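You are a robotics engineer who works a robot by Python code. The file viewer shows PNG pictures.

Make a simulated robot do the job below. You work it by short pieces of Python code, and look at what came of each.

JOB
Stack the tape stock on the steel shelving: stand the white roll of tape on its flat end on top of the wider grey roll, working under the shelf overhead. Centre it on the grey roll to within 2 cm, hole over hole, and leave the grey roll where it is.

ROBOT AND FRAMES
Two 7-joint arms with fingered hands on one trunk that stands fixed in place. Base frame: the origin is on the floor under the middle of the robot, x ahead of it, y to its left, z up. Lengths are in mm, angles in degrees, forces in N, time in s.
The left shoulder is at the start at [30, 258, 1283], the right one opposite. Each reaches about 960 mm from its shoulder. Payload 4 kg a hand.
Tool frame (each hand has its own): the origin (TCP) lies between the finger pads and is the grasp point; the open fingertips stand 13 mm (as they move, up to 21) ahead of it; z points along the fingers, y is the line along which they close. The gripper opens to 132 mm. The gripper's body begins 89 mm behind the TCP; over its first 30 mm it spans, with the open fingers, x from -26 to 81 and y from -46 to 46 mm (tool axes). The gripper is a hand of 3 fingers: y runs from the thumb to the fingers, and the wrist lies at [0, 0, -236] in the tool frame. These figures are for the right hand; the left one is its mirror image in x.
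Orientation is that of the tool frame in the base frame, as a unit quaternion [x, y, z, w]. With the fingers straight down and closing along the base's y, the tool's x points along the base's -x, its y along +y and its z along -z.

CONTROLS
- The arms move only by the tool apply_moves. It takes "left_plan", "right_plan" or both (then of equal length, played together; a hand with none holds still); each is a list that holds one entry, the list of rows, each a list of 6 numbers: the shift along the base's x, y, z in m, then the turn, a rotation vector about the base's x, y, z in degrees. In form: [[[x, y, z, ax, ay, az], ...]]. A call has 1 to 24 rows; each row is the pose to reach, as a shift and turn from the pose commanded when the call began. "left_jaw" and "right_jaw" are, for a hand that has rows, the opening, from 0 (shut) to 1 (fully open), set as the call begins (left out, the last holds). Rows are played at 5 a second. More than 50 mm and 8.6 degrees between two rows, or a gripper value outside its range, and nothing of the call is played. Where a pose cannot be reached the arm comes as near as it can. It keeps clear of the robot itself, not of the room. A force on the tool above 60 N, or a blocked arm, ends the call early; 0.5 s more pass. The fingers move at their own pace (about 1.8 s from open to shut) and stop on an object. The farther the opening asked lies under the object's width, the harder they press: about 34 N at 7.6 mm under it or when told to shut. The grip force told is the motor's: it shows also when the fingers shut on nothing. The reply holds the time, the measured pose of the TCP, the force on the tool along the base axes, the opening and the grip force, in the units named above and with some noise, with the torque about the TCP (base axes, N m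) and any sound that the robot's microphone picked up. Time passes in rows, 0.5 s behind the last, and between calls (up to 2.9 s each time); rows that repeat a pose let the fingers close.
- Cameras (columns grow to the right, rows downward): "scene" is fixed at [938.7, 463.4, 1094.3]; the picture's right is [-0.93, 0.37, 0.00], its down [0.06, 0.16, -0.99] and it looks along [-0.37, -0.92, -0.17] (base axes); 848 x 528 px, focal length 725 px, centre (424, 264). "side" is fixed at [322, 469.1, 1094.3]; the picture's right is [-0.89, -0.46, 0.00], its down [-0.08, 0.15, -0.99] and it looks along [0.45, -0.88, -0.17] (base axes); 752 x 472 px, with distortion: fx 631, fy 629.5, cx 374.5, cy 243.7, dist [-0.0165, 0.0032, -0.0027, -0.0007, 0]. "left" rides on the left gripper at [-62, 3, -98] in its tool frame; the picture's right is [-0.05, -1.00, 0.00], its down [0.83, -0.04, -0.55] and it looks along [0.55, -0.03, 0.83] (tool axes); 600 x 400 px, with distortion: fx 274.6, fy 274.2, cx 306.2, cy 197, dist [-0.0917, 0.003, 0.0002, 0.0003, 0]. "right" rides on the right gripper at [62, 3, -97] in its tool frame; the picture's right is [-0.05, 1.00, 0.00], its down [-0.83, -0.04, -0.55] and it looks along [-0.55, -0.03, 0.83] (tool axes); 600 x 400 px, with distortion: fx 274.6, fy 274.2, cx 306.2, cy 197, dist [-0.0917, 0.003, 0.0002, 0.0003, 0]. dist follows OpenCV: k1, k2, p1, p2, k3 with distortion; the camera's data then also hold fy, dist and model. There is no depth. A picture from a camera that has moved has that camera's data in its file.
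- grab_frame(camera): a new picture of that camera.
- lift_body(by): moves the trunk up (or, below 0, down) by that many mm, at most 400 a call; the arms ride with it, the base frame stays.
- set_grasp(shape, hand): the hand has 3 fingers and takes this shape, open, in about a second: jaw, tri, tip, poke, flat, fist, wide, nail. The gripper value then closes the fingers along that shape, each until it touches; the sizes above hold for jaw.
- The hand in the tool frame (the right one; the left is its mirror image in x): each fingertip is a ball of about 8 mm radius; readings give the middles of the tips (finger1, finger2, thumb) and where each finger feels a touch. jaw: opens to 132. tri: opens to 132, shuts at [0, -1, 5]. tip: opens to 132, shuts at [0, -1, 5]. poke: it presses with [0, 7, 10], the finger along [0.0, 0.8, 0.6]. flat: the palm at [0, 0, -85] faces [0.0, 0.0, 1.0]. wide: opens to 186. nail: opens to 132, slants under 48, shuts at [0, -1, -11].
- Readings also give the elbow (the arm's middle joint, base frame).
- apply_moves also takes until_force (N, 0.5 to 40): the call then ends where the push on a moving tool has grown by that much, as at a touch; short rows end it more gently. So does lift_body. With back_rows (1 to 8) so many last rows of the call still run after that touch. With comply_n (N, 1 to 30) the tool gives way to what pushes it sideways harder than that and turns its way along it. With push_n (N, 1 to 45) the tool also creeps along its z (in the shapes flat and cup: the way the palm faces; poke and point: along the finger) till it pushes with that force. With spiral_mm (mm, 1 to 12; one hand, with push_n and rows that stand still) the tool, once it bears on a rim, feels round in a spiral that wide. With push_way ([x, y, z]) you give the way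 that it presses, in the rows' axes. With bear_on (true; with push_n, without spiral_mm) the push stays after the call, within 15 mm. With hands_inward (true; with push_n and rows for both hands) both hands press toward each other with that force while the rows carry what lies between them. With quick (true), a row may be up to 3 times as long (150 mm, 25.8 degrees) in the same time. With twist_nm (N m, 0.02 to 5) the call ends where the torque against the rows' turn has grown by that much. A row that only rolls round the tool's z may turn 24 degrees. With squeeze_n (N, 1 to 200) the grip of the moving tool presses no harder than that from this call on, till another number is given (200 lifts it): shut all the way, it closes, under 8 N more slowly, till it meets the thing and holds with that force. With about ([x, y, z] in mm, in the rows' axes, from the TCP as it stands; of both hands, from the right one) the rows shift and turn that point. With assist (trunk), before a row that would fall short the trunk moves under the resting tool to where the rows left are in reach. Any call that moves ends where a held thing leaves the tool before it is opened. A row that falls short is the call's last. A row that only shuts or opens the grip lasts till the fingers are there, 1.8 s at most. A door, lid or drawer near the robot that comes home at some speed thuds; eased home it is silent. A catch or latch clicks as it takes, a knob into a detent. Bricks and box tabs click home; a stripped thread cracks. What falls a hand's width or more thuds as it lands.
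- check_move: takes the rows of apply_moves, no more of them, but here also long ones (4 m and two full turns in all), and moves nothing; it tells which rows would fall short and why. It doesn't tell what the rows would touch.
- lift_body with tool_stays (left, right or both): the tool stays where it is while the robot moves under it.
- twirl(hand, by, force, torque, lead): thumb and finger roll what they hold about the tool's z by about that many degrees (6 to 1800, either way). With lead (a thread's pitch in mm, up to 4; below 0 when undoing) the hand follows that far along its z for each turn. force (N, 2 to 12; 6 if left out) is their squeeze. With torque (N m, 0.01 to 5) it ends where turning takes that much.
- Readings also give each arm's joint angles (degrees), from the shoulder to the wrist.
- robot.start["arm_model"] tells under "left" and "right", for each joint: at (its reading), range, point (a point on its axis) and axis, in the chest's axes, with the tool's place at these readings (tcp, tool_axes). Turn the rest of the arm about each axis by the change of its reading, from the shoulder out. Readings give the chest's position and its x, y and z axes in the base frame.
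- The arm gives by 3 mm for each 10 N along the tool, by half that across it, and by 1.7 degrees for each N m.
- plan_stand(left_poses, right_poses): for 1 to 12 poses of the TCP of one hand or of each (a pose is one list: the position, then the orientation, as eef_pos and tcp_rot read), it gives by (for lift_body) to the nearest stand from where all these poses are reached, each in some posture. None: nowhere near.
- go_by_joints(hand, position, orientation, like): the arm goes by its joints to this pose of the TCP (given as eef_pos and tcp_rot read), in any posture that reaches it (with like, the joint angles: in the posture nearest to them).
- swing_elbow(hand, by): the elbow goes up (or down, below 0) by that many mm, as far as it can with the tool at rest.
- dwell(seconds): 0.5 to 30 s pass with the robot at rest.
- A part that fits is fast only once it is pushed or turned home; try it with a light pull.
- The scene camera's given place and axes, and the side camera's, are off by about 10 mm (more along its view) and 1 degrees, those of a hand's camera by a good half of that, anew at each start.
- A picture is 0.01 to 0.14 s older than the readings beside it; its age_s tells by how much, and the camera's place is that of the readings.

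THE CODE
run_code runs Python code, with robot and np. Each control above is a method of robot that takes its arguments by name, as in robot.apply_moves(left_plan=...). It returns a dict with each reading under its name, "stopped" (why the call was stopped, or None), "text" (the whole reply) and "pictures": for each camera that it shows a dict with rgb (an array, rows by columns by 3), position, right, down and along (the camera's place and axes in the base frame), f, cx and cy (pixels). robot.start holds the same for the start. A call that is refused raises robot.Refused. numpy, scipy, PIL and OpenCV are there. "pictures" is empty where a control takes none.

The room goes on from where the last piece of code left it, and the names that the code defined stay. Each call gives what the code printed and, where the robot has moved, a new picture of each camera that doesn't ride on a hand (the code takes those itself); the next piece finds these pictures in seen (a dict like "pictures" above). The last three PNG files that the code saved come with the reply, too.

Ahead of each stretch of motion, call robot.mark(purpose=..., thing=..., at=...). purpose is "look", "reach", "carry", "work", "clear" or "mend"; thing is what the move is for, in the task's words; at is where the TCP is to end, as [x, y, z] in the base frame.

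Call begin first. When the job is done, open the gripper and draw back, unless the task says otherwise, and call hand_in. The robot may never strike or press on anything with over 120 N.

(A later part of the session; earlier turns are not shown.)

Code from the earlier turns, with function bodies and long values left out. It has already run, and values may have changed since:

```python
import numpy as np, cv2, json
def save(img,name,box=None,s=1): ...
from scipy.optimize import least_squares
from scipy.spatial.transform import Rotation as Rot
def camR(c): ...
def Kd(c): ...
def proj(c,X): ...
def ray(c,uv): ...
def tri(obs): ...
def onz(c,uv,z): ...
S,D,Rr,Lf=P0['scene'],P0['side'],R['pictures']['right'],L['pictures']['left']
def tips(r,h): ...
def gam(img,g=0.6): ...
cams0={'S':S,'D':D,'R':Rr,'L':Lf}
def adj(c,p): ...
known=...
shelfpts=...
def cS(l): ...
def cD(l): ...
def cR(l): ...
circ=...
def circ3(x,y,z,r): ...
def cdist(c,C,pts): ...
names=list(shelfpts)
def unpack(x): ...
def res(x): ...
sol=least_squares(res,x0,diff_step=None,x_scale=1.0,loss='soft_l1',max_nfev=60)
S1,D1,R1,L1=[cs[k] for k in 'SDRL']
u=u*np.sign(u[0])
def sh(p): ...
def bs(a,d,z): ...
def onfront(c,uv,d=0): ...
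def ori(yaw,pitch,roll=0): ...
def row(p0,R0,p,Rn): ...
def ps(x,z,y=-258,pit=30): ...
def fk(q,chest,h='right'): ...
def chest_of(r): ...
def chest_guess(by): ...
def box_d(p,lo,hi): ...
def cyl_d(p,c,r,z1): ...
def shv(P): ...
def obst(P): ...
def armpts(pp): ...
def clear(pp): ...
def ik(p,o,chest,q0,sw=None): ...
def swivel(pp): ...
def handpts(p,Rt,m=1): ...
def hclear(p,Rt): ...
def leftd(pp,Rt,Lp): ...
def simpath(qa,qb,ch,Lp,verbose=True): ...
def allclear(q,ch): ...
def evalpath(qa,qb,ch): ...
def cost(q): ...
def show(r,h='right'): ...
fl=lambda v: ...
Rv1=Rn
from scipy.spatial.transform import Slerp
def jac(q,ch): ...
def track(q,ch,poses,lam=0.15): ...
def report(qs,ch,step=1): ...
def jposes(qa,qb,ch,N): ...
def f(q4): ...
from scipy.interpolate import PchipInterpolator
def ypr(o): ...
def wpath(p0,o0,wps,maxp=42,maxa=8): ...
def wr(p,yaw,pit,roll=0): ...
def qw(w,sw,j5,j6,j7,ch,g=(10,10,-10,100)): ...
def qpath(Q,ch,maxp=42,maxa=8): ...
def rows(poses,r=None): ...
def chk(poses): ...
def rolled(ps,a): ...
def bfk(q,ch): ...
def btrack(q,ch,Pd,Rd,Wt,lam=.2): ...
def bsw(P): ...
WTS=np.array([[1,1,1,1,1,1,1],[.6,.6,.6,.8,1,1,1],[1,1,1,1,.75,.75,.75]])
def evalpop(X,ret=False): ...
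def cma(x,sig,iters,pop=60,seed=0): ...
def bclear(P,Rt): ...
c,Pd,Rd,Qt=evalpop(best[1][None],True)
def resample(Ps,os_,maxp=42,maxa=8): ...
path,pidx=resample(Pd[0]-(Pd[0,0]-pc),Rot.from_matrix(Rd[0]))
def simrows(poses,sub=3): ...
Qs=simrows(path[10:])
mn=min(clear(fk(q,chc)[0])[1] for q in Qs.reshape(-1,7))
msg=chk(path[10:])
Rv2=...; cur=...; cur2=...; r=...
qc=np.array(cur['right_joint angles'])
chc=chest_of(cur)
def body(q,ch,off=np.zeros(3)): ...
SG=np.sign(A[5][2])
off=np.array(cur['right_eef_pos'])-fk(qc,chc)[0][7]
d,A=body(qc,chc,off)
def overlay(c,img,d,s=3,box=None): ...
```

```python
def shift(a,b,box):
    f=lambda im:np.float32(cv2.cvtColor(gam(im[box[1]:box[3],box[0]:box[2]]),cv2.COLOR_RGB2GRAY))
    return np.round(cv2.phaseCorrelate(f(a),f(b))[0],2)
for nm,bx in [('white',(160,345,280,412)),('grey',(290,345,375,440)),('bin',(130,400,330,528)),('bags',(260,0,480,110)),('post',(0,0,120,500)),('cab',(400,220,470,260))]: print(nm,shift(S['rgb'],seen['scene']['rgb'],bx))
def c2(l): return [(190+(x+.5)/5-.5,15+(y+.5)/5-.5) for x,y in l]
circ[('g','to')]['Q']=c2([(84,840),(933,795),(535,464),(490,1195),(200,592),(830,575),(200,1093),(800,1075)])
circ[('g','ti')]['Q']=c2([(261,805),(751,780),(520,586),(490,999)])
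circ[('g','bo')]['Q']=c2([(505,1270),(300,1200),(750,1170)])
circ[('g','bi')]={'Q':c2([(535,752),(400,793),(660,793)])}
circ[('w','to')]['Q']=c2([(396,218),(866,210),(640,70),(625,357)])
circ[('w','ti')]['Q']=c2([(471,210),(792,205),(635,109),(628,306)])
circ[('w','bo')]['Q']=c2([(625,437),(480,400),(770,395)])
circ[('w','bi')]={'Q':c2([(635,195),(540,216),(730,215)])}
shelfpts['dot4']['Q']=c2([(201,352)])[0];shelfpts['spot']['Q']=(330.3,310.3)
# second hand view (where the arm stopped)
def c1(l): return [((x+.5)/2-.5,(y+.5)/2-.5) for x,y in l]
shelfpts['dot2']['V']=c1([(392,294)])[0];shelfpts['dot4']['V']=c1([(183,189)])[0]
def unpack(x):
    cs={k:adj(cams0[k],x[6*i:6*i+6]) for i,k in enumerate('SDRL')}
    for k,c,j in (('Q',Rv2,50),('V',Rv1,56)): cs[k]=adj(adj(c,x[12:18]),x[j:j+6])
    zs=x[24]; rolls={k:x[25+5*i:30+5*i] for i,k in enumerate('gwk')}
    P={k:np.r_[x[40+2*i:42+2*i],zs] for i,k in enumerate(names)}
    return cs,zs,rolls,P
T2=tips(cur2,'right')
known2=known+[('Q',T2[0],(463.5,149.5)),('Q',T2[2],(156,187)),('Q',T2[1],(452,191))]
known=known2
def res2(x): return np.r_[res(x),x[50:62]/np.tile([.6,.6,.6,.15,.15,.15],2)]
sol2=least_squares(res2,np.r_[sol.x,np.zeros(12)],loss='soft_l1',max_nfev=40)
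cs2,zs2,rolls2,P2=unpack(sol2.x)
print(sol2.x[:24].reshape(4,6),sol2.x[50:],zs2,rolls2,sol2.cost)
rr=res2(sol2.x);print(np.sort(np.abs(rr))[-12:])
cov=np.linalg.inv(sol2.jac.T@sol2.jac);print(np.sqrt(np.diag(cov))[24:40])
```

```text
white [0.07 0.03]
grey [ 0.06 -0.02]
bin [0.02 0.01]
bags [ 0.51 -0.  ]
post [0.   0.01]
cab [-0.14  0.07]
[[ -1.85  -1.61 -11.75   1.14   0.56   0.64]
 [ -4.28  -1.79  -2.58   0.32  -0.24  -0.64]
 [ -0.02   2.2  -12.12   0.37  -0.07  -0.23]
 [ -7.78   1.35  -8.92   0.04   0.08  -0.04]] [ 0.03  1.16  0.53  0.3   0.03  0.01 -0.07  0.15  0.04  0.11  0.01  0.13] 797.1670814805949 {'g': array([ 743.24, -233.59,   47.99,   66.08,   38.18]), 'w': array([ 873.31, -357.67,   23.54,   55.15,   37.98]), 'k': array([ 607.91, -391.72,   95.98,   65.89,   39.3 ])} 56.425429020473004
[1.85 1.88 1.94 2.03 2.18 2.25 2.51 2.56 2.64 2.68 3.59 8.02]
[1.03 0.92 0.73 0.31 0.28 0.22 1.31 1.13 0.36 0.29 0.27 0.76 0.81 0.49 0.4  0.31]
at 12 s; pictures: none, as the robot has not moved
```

```python
zs=zs2;G=rolls2['g'][:2];W=rolls2['w'][:2];B=rolls2['k'][:2];S1,D1=cs2['S'],cs2['D']
pc=np.array(cur['right_eef_pos']);Rcur=Rot.from_quat(cur['right_tcp_rot']);Rm=Rcur.as_matrix()
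for uv in [(483,620),(563,578),(458,578),(365,246),(326,305),(420,585),(590,322),(650,490)]:
    v=ray(S1,(360+uv[0]/3,100+uv[1]/3));t=((pc-S1['position'])@Rm[:,1])/(v@Rm[:,1]);print(uv,Rm.T@(S1['position']+t*v-pc))
for uv in [(5,128),(620,125)]: print(onfront(D1,uv))
print(onfront(S1,(110,104)),onfront(S1,(555,121.5)))
def body(q,ch,off=np.zeros(3)):
    P,Rt,A=bfk(q[None],ch);P=P[0]+off;A=A[0];Rt=Rt[0]
    a6=A[5];a5=A[4];w=P[5];s=np.cross(a5,a6);tt=np.linspace(0,2*np.pi,24,endpoint=False)
    def ring(c,ax,r):
        e1=np.cross(ax,[0.3,0.2,0.9]);e1/=np.linalg.norm(e1);e2=np.cross(ax,e1);return c+r*(np.outer(np.cos(tt),e1)+np.outer(np.sin(tt),e2))
    d={}
    d['wrist']=np.vstack([ring(w+a6*h,a6,38) for h in (-32,33)])
    d['fore']=np.vstack([ring(w+a6*h,a6,34) for h in (-40,-96)]+[np.array([w-a5*t+a6*h+s*b for t in np.linspace(0,250,14) for h in(-40,-96) for b in (-33,0,33)])]+[ring(w-66*a6-a5*t,a5,45) for t in (260,300)])
    d['elbow']=np.vstack([ring(P[3]+A[3]*h,A[3],56) for h in (-55,0,55)])
    d['under']=np.array([[-56,y,z] for y in(-15,15) for z in(-116,-152)]+[[-30,y,-90] for y in(-40,0,40)])@Rt.T+P[7]
    return d
def bodyclear(q,ch,off=np.zeros(3)):
    out={}
    for k,X in body(q,ch,off).items():
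        o={kk:v.min() for kk,v in obst(X).items()};kk=min(o,key=o.get);out[k]=f'{kk}{o[kk]:.0f}'
    return out
d=body(qc,chc,off)
save(overlay(S1,seen['scene']['rgb'],d,3,(360,100,848,380)),'a.png')
save(overlay(D1,seen['side']['rgb'],d,3,(280,120,752,380)),'b.png')
for by in (-100,-130):
  ch=chest_guess(by)
  qq=qc
  for b in np.linspace(0,by,14):
    c_=chest_guess(b);qq=btrack(qq[None],c_,np.tile(pc-off,(1,3,1)),np.tile(Rm,(1,3,1,1)),WTS[:1])[0,-1]
  print('after lift',by,qq,swivel(fk(qq,ch)[0]))
  for yaw,pit in [(-44,42),(-38,42),(-44,46)]:
    o=ori(yaw,pit);dv=np.array([np.cos(np.radians(yaw)),np.sin(np.radians(yaw))])
    print(' yaw',yaw,pit)
    for nm,p in [('W',[*(W-7*dv),822]),('mid',[*(W-95*dv),880]),('G',[*(G-7*dv),870])]:
      for sw in (-5,15):
        q,e=ik(np.array(p),o,ch,qq,sw);print('    ',nm,sw,np.round(q),round(e),bodyclear(q,ch))
```

```text
(483, 620) [ -46.58   -0.   -103.97]
(563, 578) [ -44.55   -0.   -134.27]
(458, 578) [ -30.24    0.   -102.74]
(365, 246) [  82.27    0.   -124.41]
(326, 305) [  70.74    0.   -104.01]
(420, 585) [-27.13   0.   -90.08]
(590, 322) [  27.88    0.   -178.8 ]
(650, 490) [ -29.75   -0.   -172.36]
[ 351.28    0.   1104.95]
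[-363.03   -0.   1103.77]
[ 398.6     0.   1105.89] [-414.95   -0.   1105.28]
after lift -100 [ 28.02  -4.05 -27.44  97.77 -49.84 -80.23 146.76] 1.3047060302268139
 yaw -44 42
     W -5 [ 62.  -3. -11.  39. -36. -62. 155.] 0 {'wrist': 'grey87', 'fore': 'grey47', 'elbow': 'beam129', 'under': 'grey14'}
     W 15 [ 63.   6. -31.  42. -18. -66. 161.] 0 {'wrist': 'grey87', 'fore': 'grey44', 'elbow': 'beam110', 'under': 'grey14'}
     mid -5 [ 50.  -8. -11.  66. -39. -78. 147.] 0 {'wrist': 'beam16', 'fore': 'beam70', 'elbow': 'shelf183', 'under': 'grey72'}
     mid 15 [ 53.   5. -29.  69. -22. -84. 157.] 0 {'wrist': 'beam16', 'fore': 'beam76', 'elbow': 'post125', 'under': 'grey72'}
     G -5 [ 40. -11. -18.  79. -43. -85. 150.] 0 {'wrist': 'beam66', 'fore': 'beam132', 'elbow': 'shelf216', 'under': 'grey70'}
     G 15 [ 44.   3. -34.  82. -27. -93. 160.] 0 {'wrist': 'beam70', 'fore': 'beam140', 'elbow': 'post149', 'under': 'grey70'}
 yaw -38 42
     W -5 [ 58.  -2.  -9.  46. -33. -59. 146.] 0 {'wrist': 'grey87', 'fore': 'grey50', 'elbow': 'beam143', 'under': 'grey14'}
     W 15 [ 59.   7. -28.  49. -17. -64. 154.] 0 {'wrist': 'grey87', 'fore': 'grey47', 'elbow': 'post103', 'under': 'grey14'}
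     mid -5 [ 47.  -6. -10.  73. -36. -75. 139.] 0 {'wrist': 'beam16', 'fore': 'beam65', 'elbow': 'shelf180', 'under': 'grey72'}
     mid 15 [ 49.   7. -27.  76. -20. -81. 150.] 0 {'wrist': 'beam16', 'fore': 'beam73', 'elbow': 'post117', 'under': 'grey72'}
     G -5 [ 37. -10. -18.  84. -40. -82. 144.] 0 {'wrist': 'beam65', 'fore': 'beam129', 'elbow': 'shelf217', 'under': 'grey70'}
     G 15 [ 42.   5. -33.  86. -25. -89. 155.] 0 {'wrist': 'beam69', 'fore': 'beam139', 'elbow': 'post145', 'under': 'grey70'}
 yaw -44 46
     W -5 [ 64.  -2. -12.  38. -30. -64. 152.] 0 {'wrist': 'beam83', 'fore': 'grey62', 'elbow': 'beam116', 'under': 'grey23'}
     W 15 [ 65.   6. -32.  41. -12. -68. 159.] 0 {'wrist': 'beam83', 'fore': 'grey60', 'elbow': 'beam99', 'under': 'grey23'}
     mid -5 [ 52.  -7. -11.  66. -35. -81. 145.] 0 {'wrist': 'beam4', 'fore': 'beam52', 'elbow': 'shelf180', 'under': 'grey80'}
     mid 15 [ 54.   5. -28.  69. -18. -86. 155.] 0 {'wrist': 'beam4', 'fore': 'beam58', 'elbow': 'post121', 'under': 'grey80'}
     G -5 [ 42. -10. -18.  79. -39. -88. 148.] 0 {'wrist': 'beam50', 'fore': 'beam114', 'elbow': 'shelf211', 'under': 'grey74'}
     G 15 [ 46.   3. -33.  82. -22. -95. 159.] 0 {'wrist': 'beam54', 'fore': 'beam123', 'elbow': 'post144', 'under': 'grey74'}
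after lift -130 [ 31.12  -5.18 -27.41 101.93 -50.07 -83.37 142.78] 0.3715589466388227
 yaw -44 42
     W -5 [ 62.  -3.  -9.  49. -36. -67. 150.] 0 {'wrist': 'grey87', 'fore': 'grey46', 'elbow': 'shelf144', 'under': 'grey14'}
     W 15 [ 63.   7. -28.  52. -19. -71. 157.] 0 {'wrist': 'grey87', 'fore': 'grey44', 'elbow': 'post106', 'under': 'grey14'}
     mid -5 [ 53.  -8. -11.  72. -39. -82. 144.] 0 {'wrist': 'beam16', 'fore': 'beam67', 'elbow': 'shelf163', 'under': 'grey72'}
     mid 15 [ 55.   5. -28.  75. -22. -88. 154.] 0 {'wrist': 'beam16', 'fore': 'beam74', 'elbow': 'post119', 'under': 'grey72'}
     G -5 [ 43. -11. -19.  84. -43. -89. 147.] 0 {'wrist': 'beam66', 'fore': 'beam129', 'elbow': 'shelf202', 'under': 'grey70'}
     G 15 [ 47.   3. -33.  87. -27. -97. 158.] 0 {'wrist': 'beam69', 'fore': 'beam138', 'elbow': 'shelf132', 'under': 'grey70'}
 yaw -38 42
     W -5 [ 59.  -2.  -7.  54. -33. -64. 142.] 0 {'wrist': 'grey87', 'fore': 'grey48', 'elbow': 'shelf138', 'under': 'grey14'}
     W 15 [ 60.   8. -26.  57. -17. -69. 151.] 0 {'wrist': 'grey87', 'fore': 'grey45', 'elbow': 'post98', 'under': 'grey14'}
     mid -5 [ 49.  -7. -10.  78. -35. -80. 136.] 0 {'wrist': 'beam16', 'fore': 'beam63', 'elbow': 'shelf161', 'under': 'grey72'}
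     mid 15 [ 52.   7. -26.  81. -20. -86. 148.] 0 {'wrist': 'beam16', 'fore': 'beam71', 'elbow': 'post110', 'under': 'grey72'}
     G -5 [ 40. -10. -18.  88. -40. -86. 141.] 0 {'wrist': 'beam64', 'fore': 'beam127', 'elbow': 'shelf203', 'under': 'grey70'}
     G 15 [ 45.   5. -32.  91. -25. -94. 152.] 0 {'wrist': 'beam68', 'fore': 'beam137', 'elbow': 'shelf131', 'under': 'grey70'}
 yaw -44 46
     W -5 [ 64.  -2.  -9.  47. -31. -69. 148.] 0 {'wrist': 'beam83', 'fore': 'grey60', 'elbow': 'black141', 'under': 'grey23'}
     W 15 [ 65.   7. -28.  51. -14. -73. 155.] 0 {'wrist': 'beam83', 'fore': 'grey58', 'elbow': 'post103', 'under': 'grey23'}
     mid -5 [ 55.  -7. -11.  71. -35. -85. 143.] 0 {'wrist': 'beam4', 'fore': 'beam50', 'elbow': 'shelf159', 'under': 'grey80'}
     mid 15 [ 57.   5. -28.  74. -18. -91. 153.] 0 {'wrist': 'beam4', 'fore': 'beam56', 'elbow': 'post115', 'under': 'grey80'}
     G -5 [ 45. -11. -18.  84. -39. -92. 145.] 0 {'wrist': 'beam49', 'fore': 'beam112', 'elbow': 'shelf195', 'under': 'grey74'}
     G 15 [ 49.   4. -33.  87. -22. -99. 157.] 0 {'wrist': 'beam53', 'fore': 'beam121', 'elbow': 'shelf129', 'under': 'grey74'}
at 12 s; pictures: a.png, b.png
```

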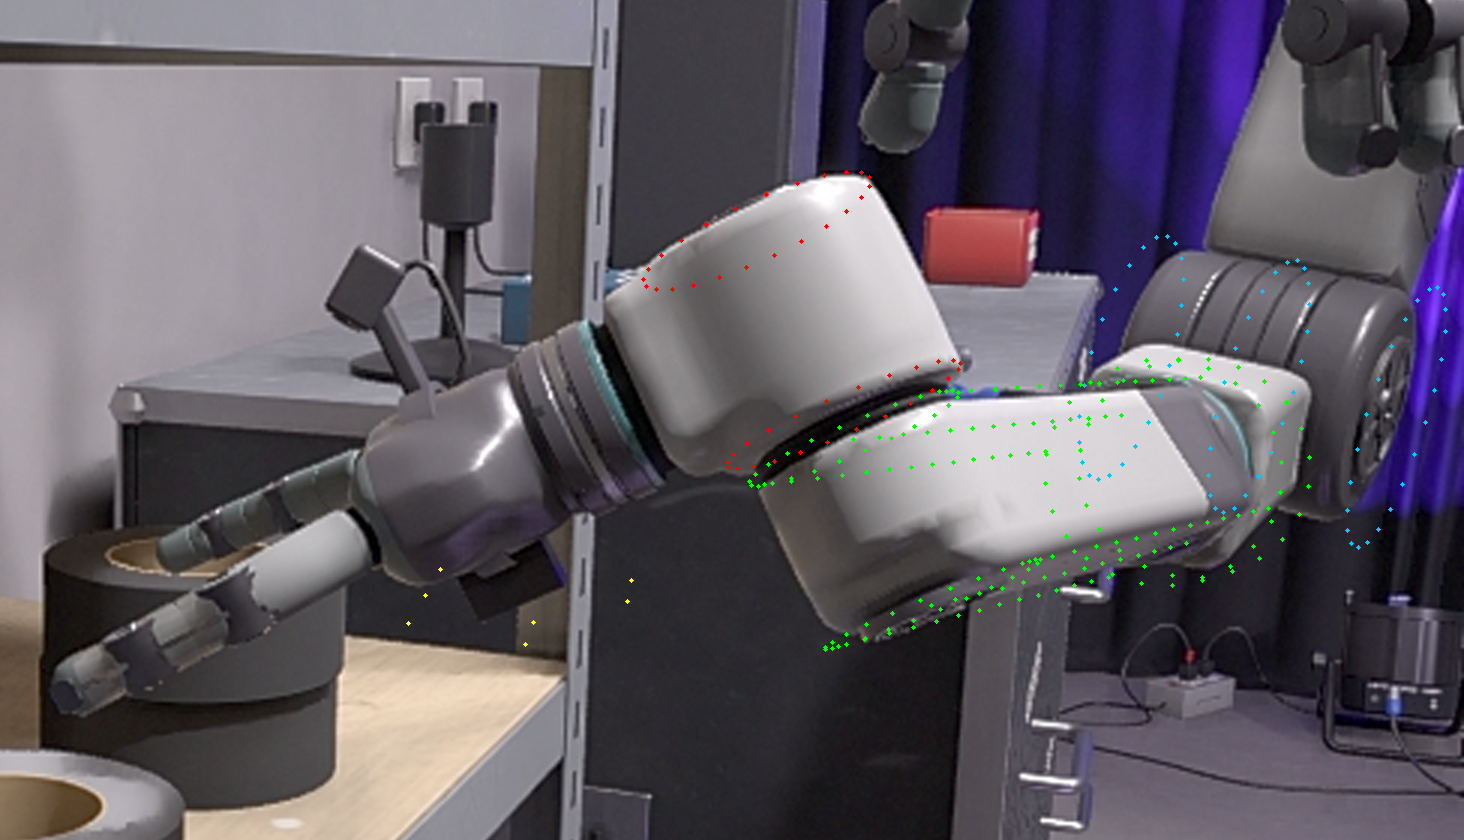

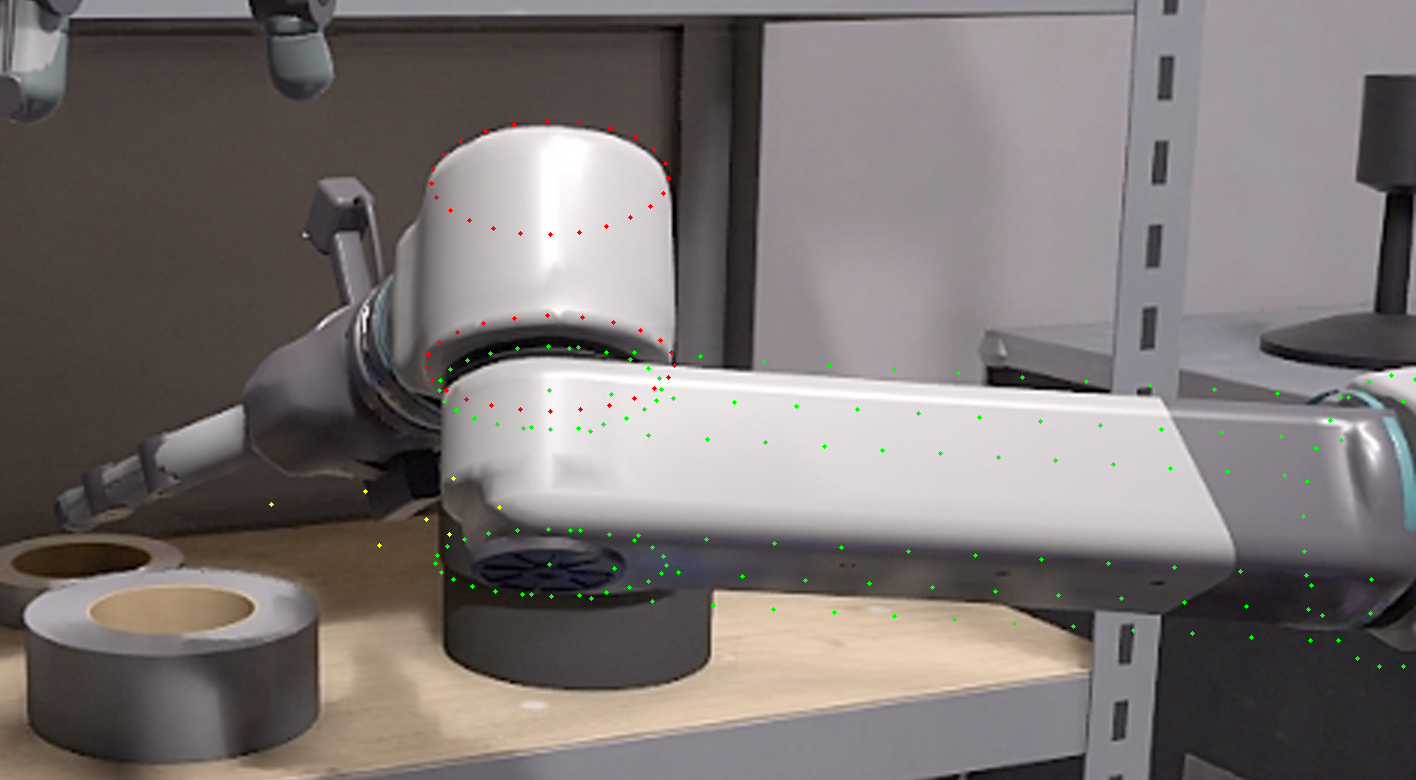

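```python
robot.mark(purpose='reach',thing='white roll of tape',at=fl(pc))
r=robot.lift_body(by=-115,tool_stays='both');cur=r;show(r)
print([l for l in r['text'].split('\n') if 'leant' in l or 'sound' in l or 'trunk' in l])
print(fk(np.array(r['right_joint angles']),chest_of(r))[0][1])
```

```text
stopped None t 14.5
pos [690.5, -214.7, 914.3] sh [-24.27  46.91 914.3 ] F [-0.2, 0.5, -0.5] w 132.1 0.0
q [ 29.8  -4.2 -26.9  95.7 -47.9 -81.2 145.5] elbow [208.5, -218.8, 855.4] [-367.57 -291.45  855.4 ] swivel 2.5 arm ('beam', 178) hand ('black', 48) yaw/pitch [-34.86  28.  ]
chest [34.8, 0.1, 1167.9] [0.9833, -0.0001, -0.1819] left [560.2, 70.5, 1093.7] fkerr [-2.27  0.84  4.32]
['trunk travel left (down, up): [-195.0, 266.0]']
[  70.09 -256.6  1162.49]
at 14 s; pictures: scene, side
```

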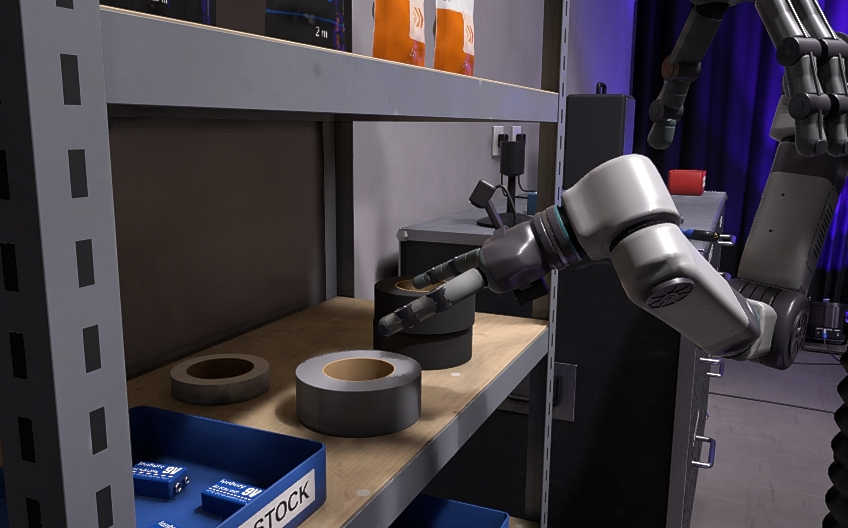

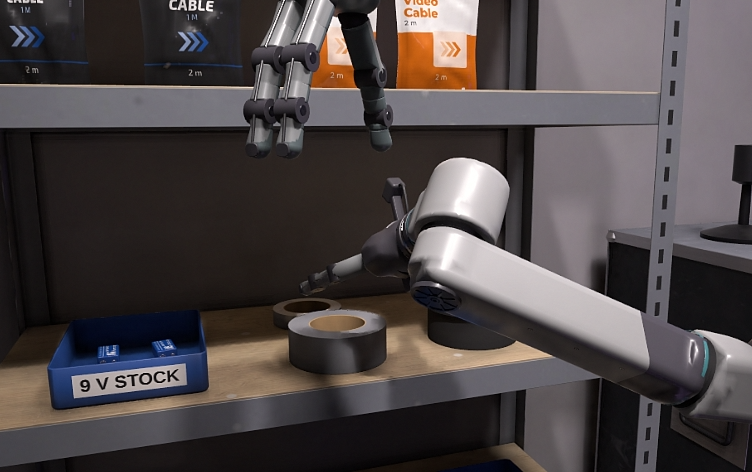

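```python
YAW=-37.;dv=np.array([np.cos(np.radians(YAW)),np.sin(np.radians(YAW))])
# sign of the small roll that lowers the thumb
sg=-1 if ori(YAW,42,2).apply([0,-63,0])[2]>0 else 1
ROLL=1.5*sg;oG=ori(YAW,42,ROLL);print(oG.apply([[12,63,9.5],[-12,63,9.5],[0,-63,8.5]]))
def cpath(wps,maxp=30,maxa=5):
    p0=np.array(cur['right_eef_pos']);K=np.array([np.r_[p0,ypr(Rot.from_quat(cur['right_tcp_rot']))]]+[np.array(w,float) for w in wps])
    t=np.r_[0,np.cumsum(np.linalg.norm(np.diff(K[:,:3],axis=0),axis=1)+1)];V=PchipInterpolator(t,K)(np.linspace(0,t[-1],200))
    return resample(V[:,:3],Rot.concatenate([ori(*v[3:]) for v in V]),maxp,maxa)[0]
def preview(path):
    Qs=simrows(path);ch=chest_of(cur);off=np.array(cur['right_eef_pos'])-fk(np.array(cur['right_joint angles']),ch)[0][7]
    for (p,o),q in zip(path,Qs[0]): print(np.round(sh(p)),np.round(q),round(swivel(fk(q,ch)[0])),bodyclear(q,ch,off))
pre=[*(W-25*dv),850]
path=cpath([[*(W-150*dv),893,YAW,34,.5*ROLL],[*(W-70*dv),872,YAW,40,ROLL],[*pre,YAW,42,ROLL]])
full=path+[(np.array([*(W-7*dv),822]),oG)]
preview(full);print(chk(full))
```

```text
[[-24.78 -59.79   3.78]
 [-37.98 -50.63 -14.05]
 [ 42.06  47.16  -6.91]]
[-22.  73. 907.] [ 33.  -4. -24.  92. -45. -81. 145.] 2 {'wrist': 'beam102', 'fore': 'beam164', 'elbow': 'cab193', 'under': 'grey100'}
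[-20.  99. 901.] [ 36.  -4. -22.  88. -42. -80. 144.] 2 {'wrist': 'beam78', 'fore': 'beam142', 'elbow': 'shelf197', 'under': 'grey84'}
[-17. 126. 894.] [ 39.  -3. -20.  84. -39. -78. 143.] 2 {'wrist': 'beam57', 'fore': 'beam121', 'elbow': 'shelf185', 'under': 'grey75'}
[-14. 152. 887.] [ 42.  -3. -18.  79. -36. -77. 142.] 2 {'wrist': 'beam38', 'fore': 'beam102', 'elbow': 'shelf174', 'under': 'grey66'}
[-10. 178. 881.] [ 46.  -2. -16.  74. -33. -76. 141.] 2 {'wrist': 'beam28', 'fore': 'beam86', 'elbow': 'shelf164', 'under': 'grey64'}
[ -7. 204. 873.] [ 50.  -1. -15.  67. -30. -73. 141.] 2 {'wrist': 'beam29', 'fore': 'beam78', 'elbow': 'shelf157', 'under': 'grey60'}
[ -3. 229. 863.] [ 53.  -1. -14.  60. -28. -70. 141.] 1 {'wrist': 'beam41', 'fore': 'beam82', 'elbow': 'shelf155', 'under': 'grey53'}
[  0. 253. 850.] [ 57.   0. -14.  52. -27. -67. 142.] 1 {'wrist': 'beam65', 'fore': 'grey77', 'elbow': 'post150', 'under': 'grey42'}
[  3. 270. 822.] [ 60.   1. -15.  43. -27. -61. 145.] 0 {'wrist': 'grey87', 'fore': 'grey50', 'elbow': 'beam141', 'under': 'grey14'}
every row is in reach
at 14 s; pictures: scene, side
```

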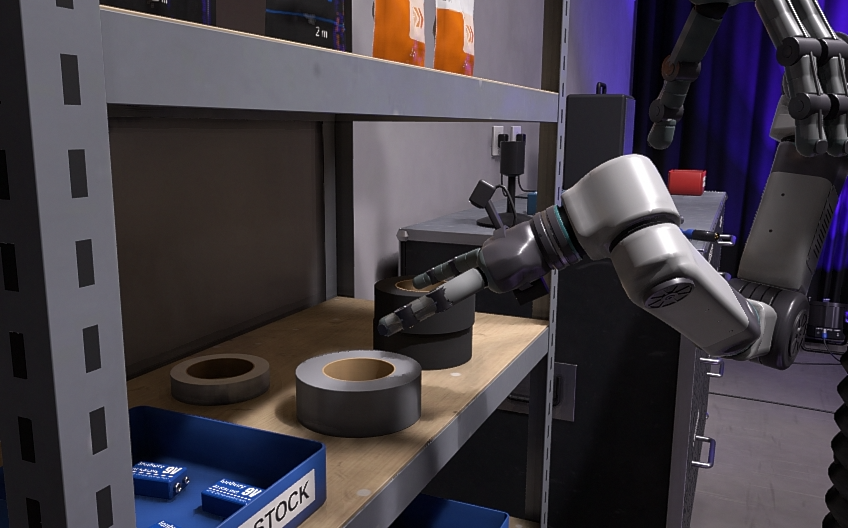

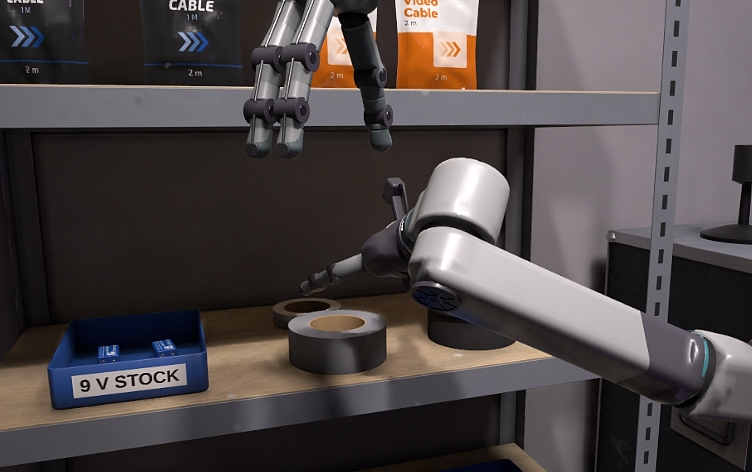

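```python
def flags(r): print([l for l in r['text'].split('\n') if any(k in l for k in('leant','sound','touch','short','heard'))])
robot.mark(purpose='reach',thing='white roll of tape',at=fl(pre))
r=robot.apply_moves(right_plan=[rows(path)]);cur=r;show(r);flags(r);print('aim',pre,ypr(Rot.from_quat(r['right_tcp_rot'])))
def hcam():
    c=robot.grab_frame(camera='right')['pictures']['right'];return c,adj(c,sol2.x[12:18])
Rv3,H3=hcam();cur3=cur
dd={'w':np.vstack([circ3(*W,zs+23.6,55.15)[::12],circ3(*W,zs+23.6,38)[::12]]),'wb':np.vstack([circ3(*W,zs,38)[::12]]),'g':circ3(*G,zs+48,66)[::12],'t':tips(r,'right')}
save(overlay(H3,Rv3['rgb'],dd,3,(70,0,560,330)),'a.png')
```

```text
stopped None t 16.8
pos [854.7, -343.2, 850.1] sh [  0.71 253.91 850.1 ] F [0.0, 0.3, 0.7] w 132.1 0.1
q [ 56.9  -0.6 -12.7  53.1 -28.1 -66.8 141.8] elbow [337.8, -248.6, 946.2] [-297.35 -178.86  946.2 ] swivel -0.4 arm ('beam', 102) hand ('shelf', 34) yaw/pitch [-37.25  41.88]
chest [36.9, 0.5, 1165.5] [0.9825, 0.0, -0.1861] left [559.5, 71.9, 1093.5] fkerr [-4.08  2.34  4.6 ]
[]
aim [np.float64(853.3438678672162), np.float64(-342.62719461477207), 850] (np.float64(-37.24842923087234), np.float64(41.87719624186568), np.float64(-1.1326736662161578))
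at 17 s; pictures: scene, side, a.png
```

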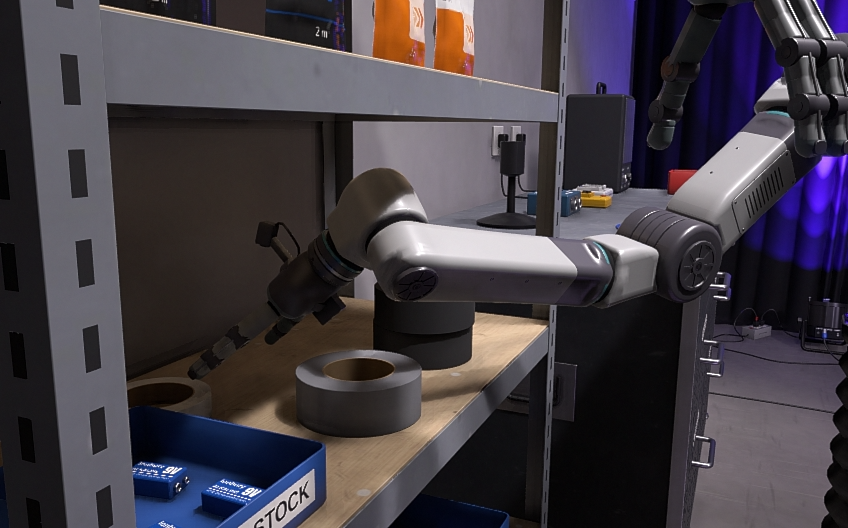

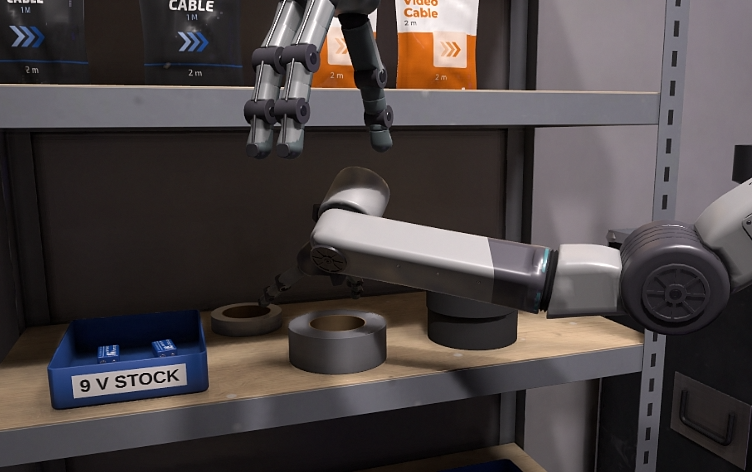

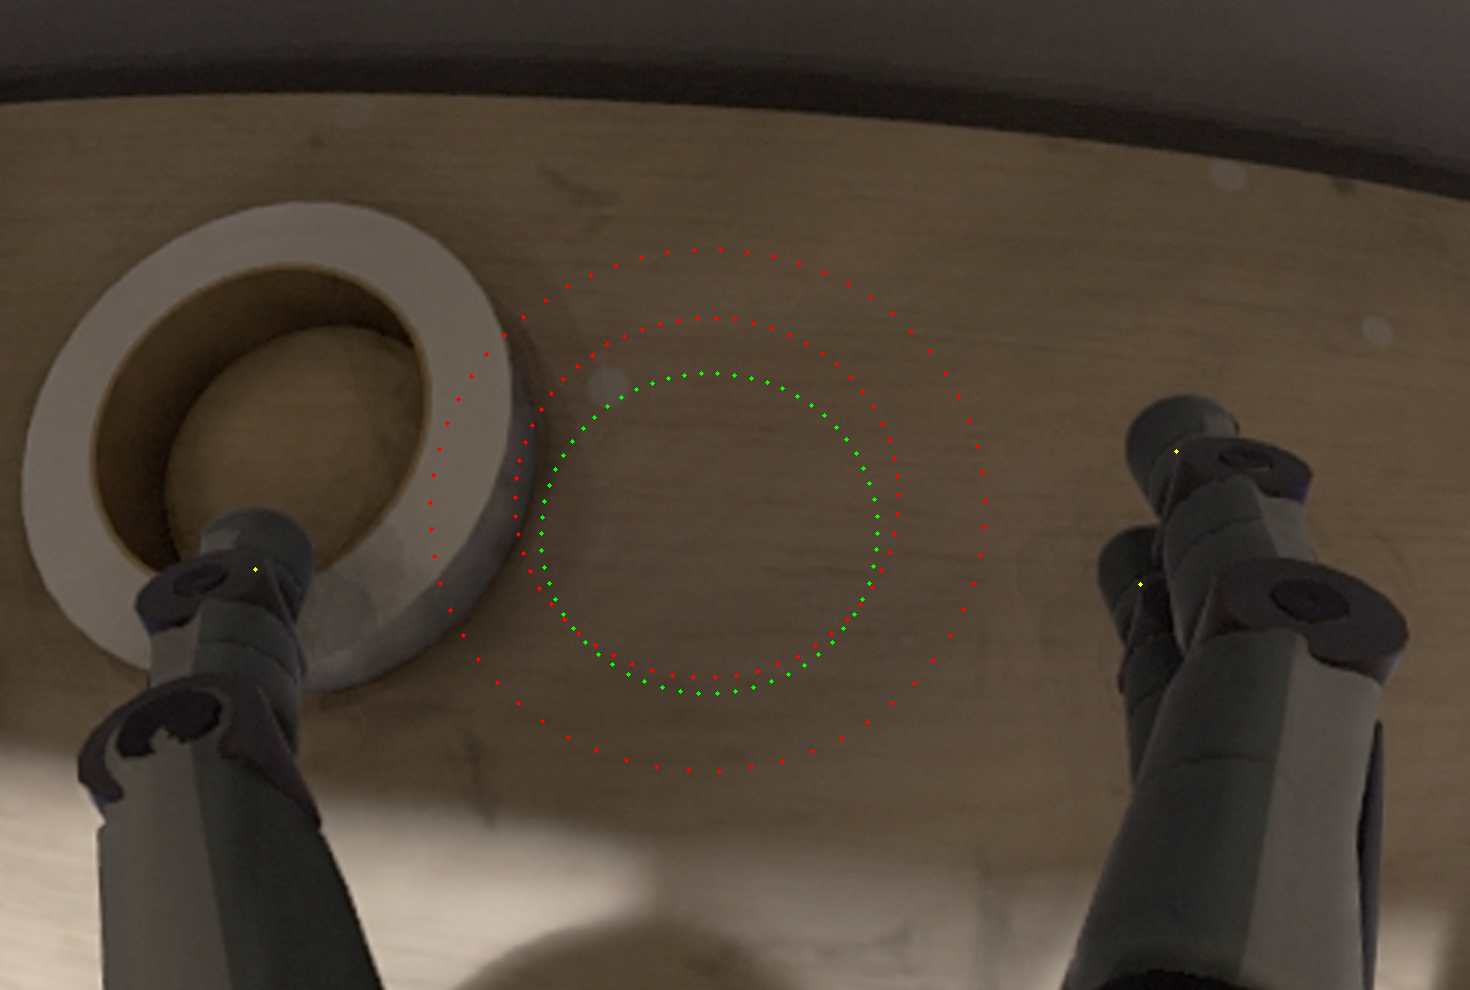

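```python
print(r['text'])
Sn=robot.grab_frame(camera='scene')['pictures']['scene'];Dn=robot.grab_frame(camera='side')['pictures']['side']
Rv4,H4=hcam()
print('still?',shift(Rv3['rgb'],Rv4['rgb'],(70,50,260,240)))
for nm,bx in [('bin',(130,415,330,528))]: print(nm,shift(S['rgb'],Sn['rgb'],bx))
def c3(l): return np.array([(70+(x+.5)/3-.5,(y+.5)/3-.5) for x,y in l])
wo=c3([(22,490),(310,201),(512,385),(100,300),(450,252),(470,535),(80,640),(380,630)]);wi=c3([(91,460),(290,262),(432,395),(160,320),(385,510)]);wb=c3([(340,326),(165,490),(220,372)])
def fitw(c,wo,wi,wb,x0):
    f=lambda x:np.r_[cdist(c,circ3(x[0],x[1],x[2]+23.6,55.15),wo),cdist(c,circ3(x[0],x[1],x[2]+23.6,38.2),wi),cdist(c,circ3(x[0],x[1],x[2],37.8),wb)]
    s=least_squares(f,x0);return s.x,s.fun
x,e=fitw(H3,wo,wi,wb,[*(W+100*u),zs]);print(x,sh(x),e)
W2=x[:2]
dd={'w':np.vstack([circ3(*W2,zs+23.6,55.15)[::12],circ3(*W2,zs+23.6,38)[::12]]),'g':np.vstack([circ3(*G,zs+48,66)[::12],circ3(*G,zs+48,38)[::12]])}
save(overlay(S1,Sn['rgb'],dd,4,(100,300,480,460)),'a.png');save(overlay(D1,Dn['rgb'],dd,4,(130,260,430,400)),'b.png');save(gam(Rv4['rgb']),'c.png',s=2)
```

```text
time: 16.8
left_eef_pos: [559.5, 71.9, 1093.5]
left_tcp_rot: [0.0, 1.0, 0.001, -0.001]
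left_contact_force: [-1.5, 0.6, 0.0]
left_moment: [-0.01, -0.01, 0.0]
left_grip_width: 132.1
left_grip_force: 0.1
left_shape: jaw
left_fingertips: [[-11.6, 74.6, 5.0], [12.3, 74.4, 4.9], [0.6, -75.2, 4.3]]
left_joint angles: [104.7, 25.1, -70.0, 80.3, -89.9, 112.1, -34.1]
left_elbow: [384.1, 375.2, 1191.5]
right_eef_pos: [854.7, -343.2, 850.1]
right_tcp_rot: [0.868, -0.283, 0.385, 0.134]
right_contact_force: [0.0, 0.3, 0.7]
right_moment: [-0.01, 0.02, 0.04]
right_grip_width: 132.1
right_grip_force: 0.1
right_shape: jaw
right_fingertips: [[12.5, 74.3, 5.1], [-12.0, 74.1, 4.8], [0.0, -74.8, 3.8]]
right_joint angles: [56.9, -0.6, -12.7, 53.1, -28.1, -66.8, 141.8]
right_elbow: [337.8, -248.6, 946.2]
right joints allow a turn about the tool's z of: [40.0, -360.0]
trunk travel left (down, up): [-195.0, 266.0]
chest position: [36.9, 0.5, 1165.5]
chest axes: [[0.9825, 0.0, -0.1861], [0.0, 1.0, -0.0001], [0.1861, 0.0001, 0.9825]]
stops so far: 1
still? [ 0.02 -0.01]
bin [0.   0.02]
[ 944.48 -293.69  798.8 ] [ 99.17 282.51 798.8 ] [-0.38  0.54  0.03 -0.25  0.12 -0.29  2.1  -0.14 -0.48  1.07  0.32 -0.56 -1.95 -0.69 -1.61 -0.57]
at 17 s; pictures: a.png, b.png, c.png
```

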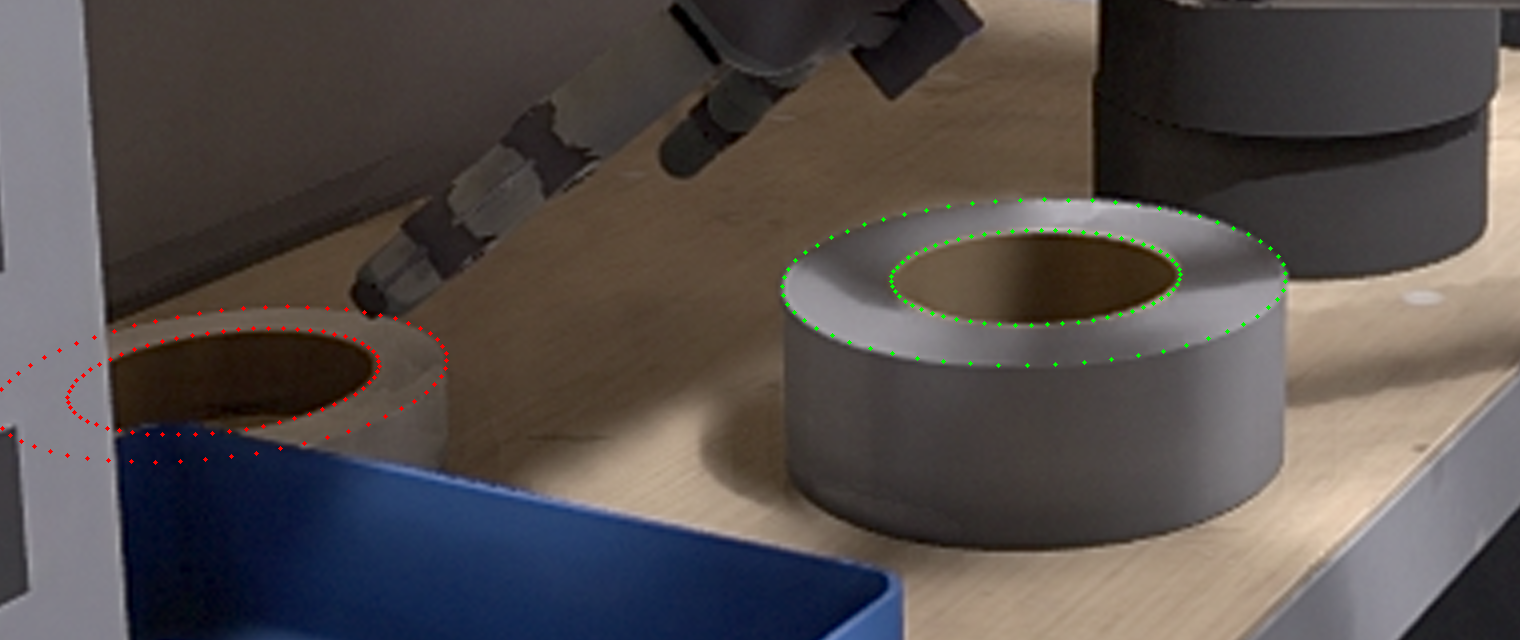

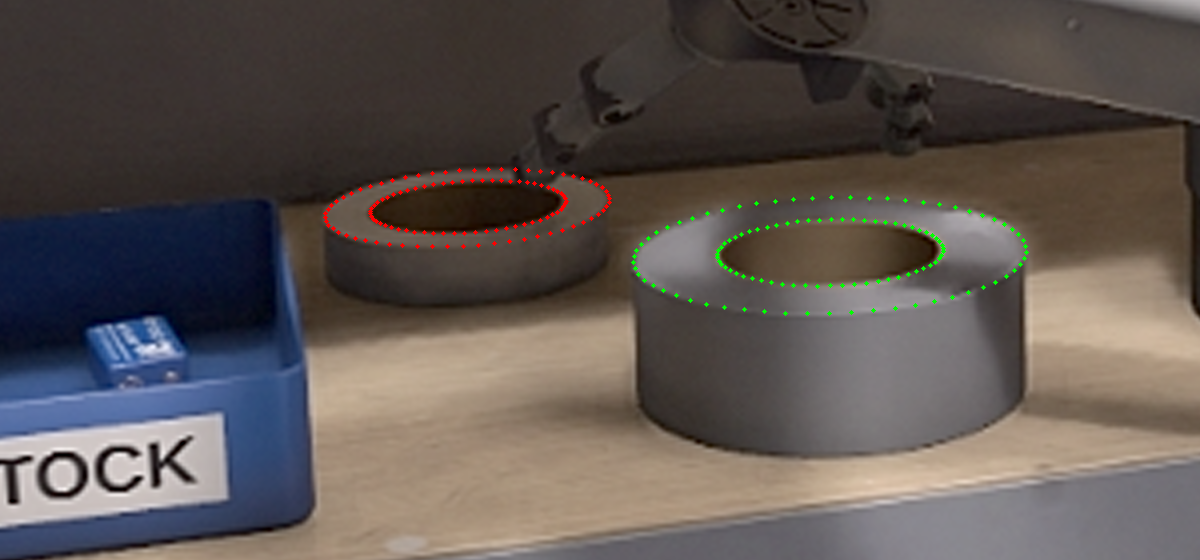

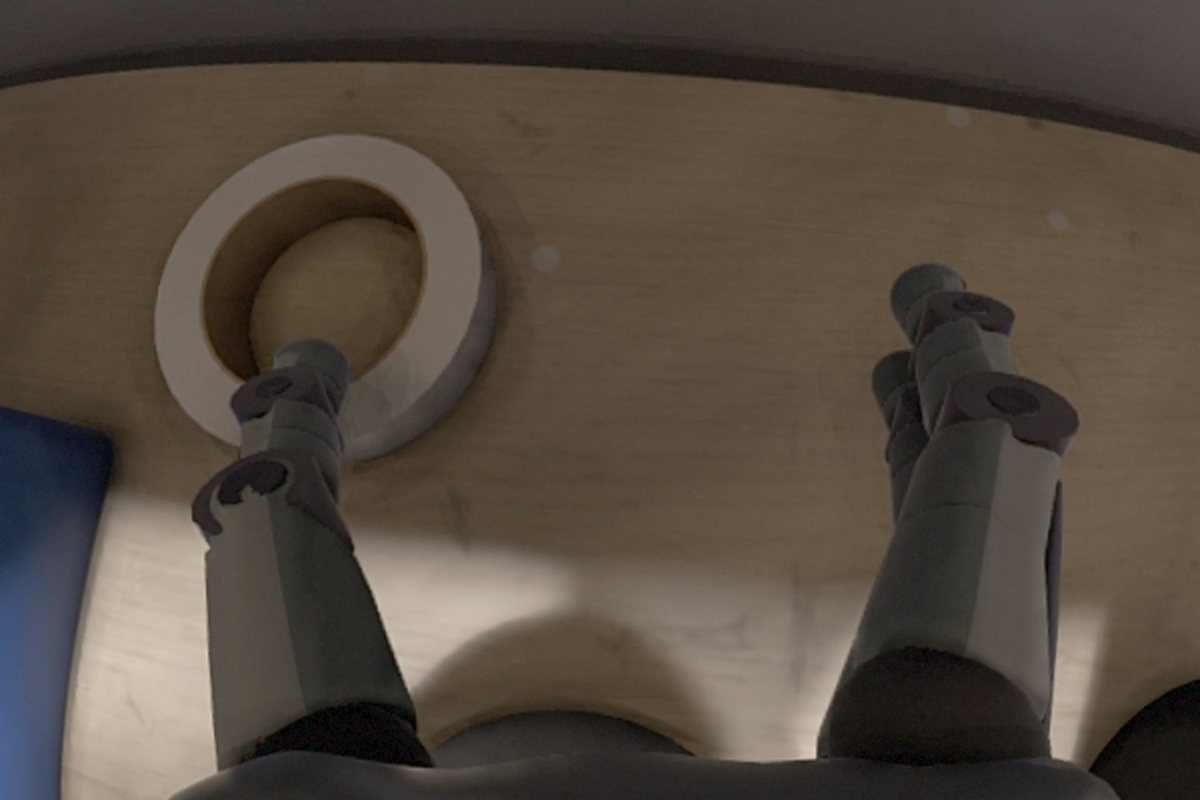

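```python
Q2=cs2['Q']
X,e=tri([(Q2,(151.5,59)),(D1,(130+273/4,260+199/4))]);print(sh(X),e)
zb=zs+50
for nm,c,uv,z in [('Q top back',Q2,(151.5,59),zb),('Q rim',Q2,(100,160),zb),('Q top front',Q2,(62,218),zb),('Q bottom back',Q2,(172,94),zs),('Q bottom front',Q2,(100,236),zs),('Q back rim',Q2,(100,59.5),zb),
   ('H corner',H4,(56,222),zs),('H side',H4,(33,340),zs),('H back rim',H4,(1,204),zb),('S rim',S1,(140,406),zb),('S rim',S1,(322,443),zb)]:
    print(nm,sh(onz(c,uv,z)))
save(gam(Rv4['rgb'],.45),'a.png',(0,150,150,400),5)
save(gam(Rv2['rgb'],.6),'b.png',(0,40,200,260),5)
```

```text
[175.59 219.72 848.57] [array([1. , 1.3]), array([-0.6, -1. ])]
Q top back [179.78 223.98 847.17]
Q rim [166.87  87.68 847.17]
Q top front [173.52  31.26 847.17]
Q bottom back [177.7  222.68 797.17]
Q bottom front [177.99  33.71 797.17]
Q back rim [251.84 224.74 847.17]
H corner [180.21 224.6  797.17]
H side [178.86 140.88 797.17]
H back rim [171.45 227.66 847.17]
S rim [179.17 222.64 847.17]
S rim [176.58  33.34 847.17]
at 17 s; pictures: a.png, b.png
```

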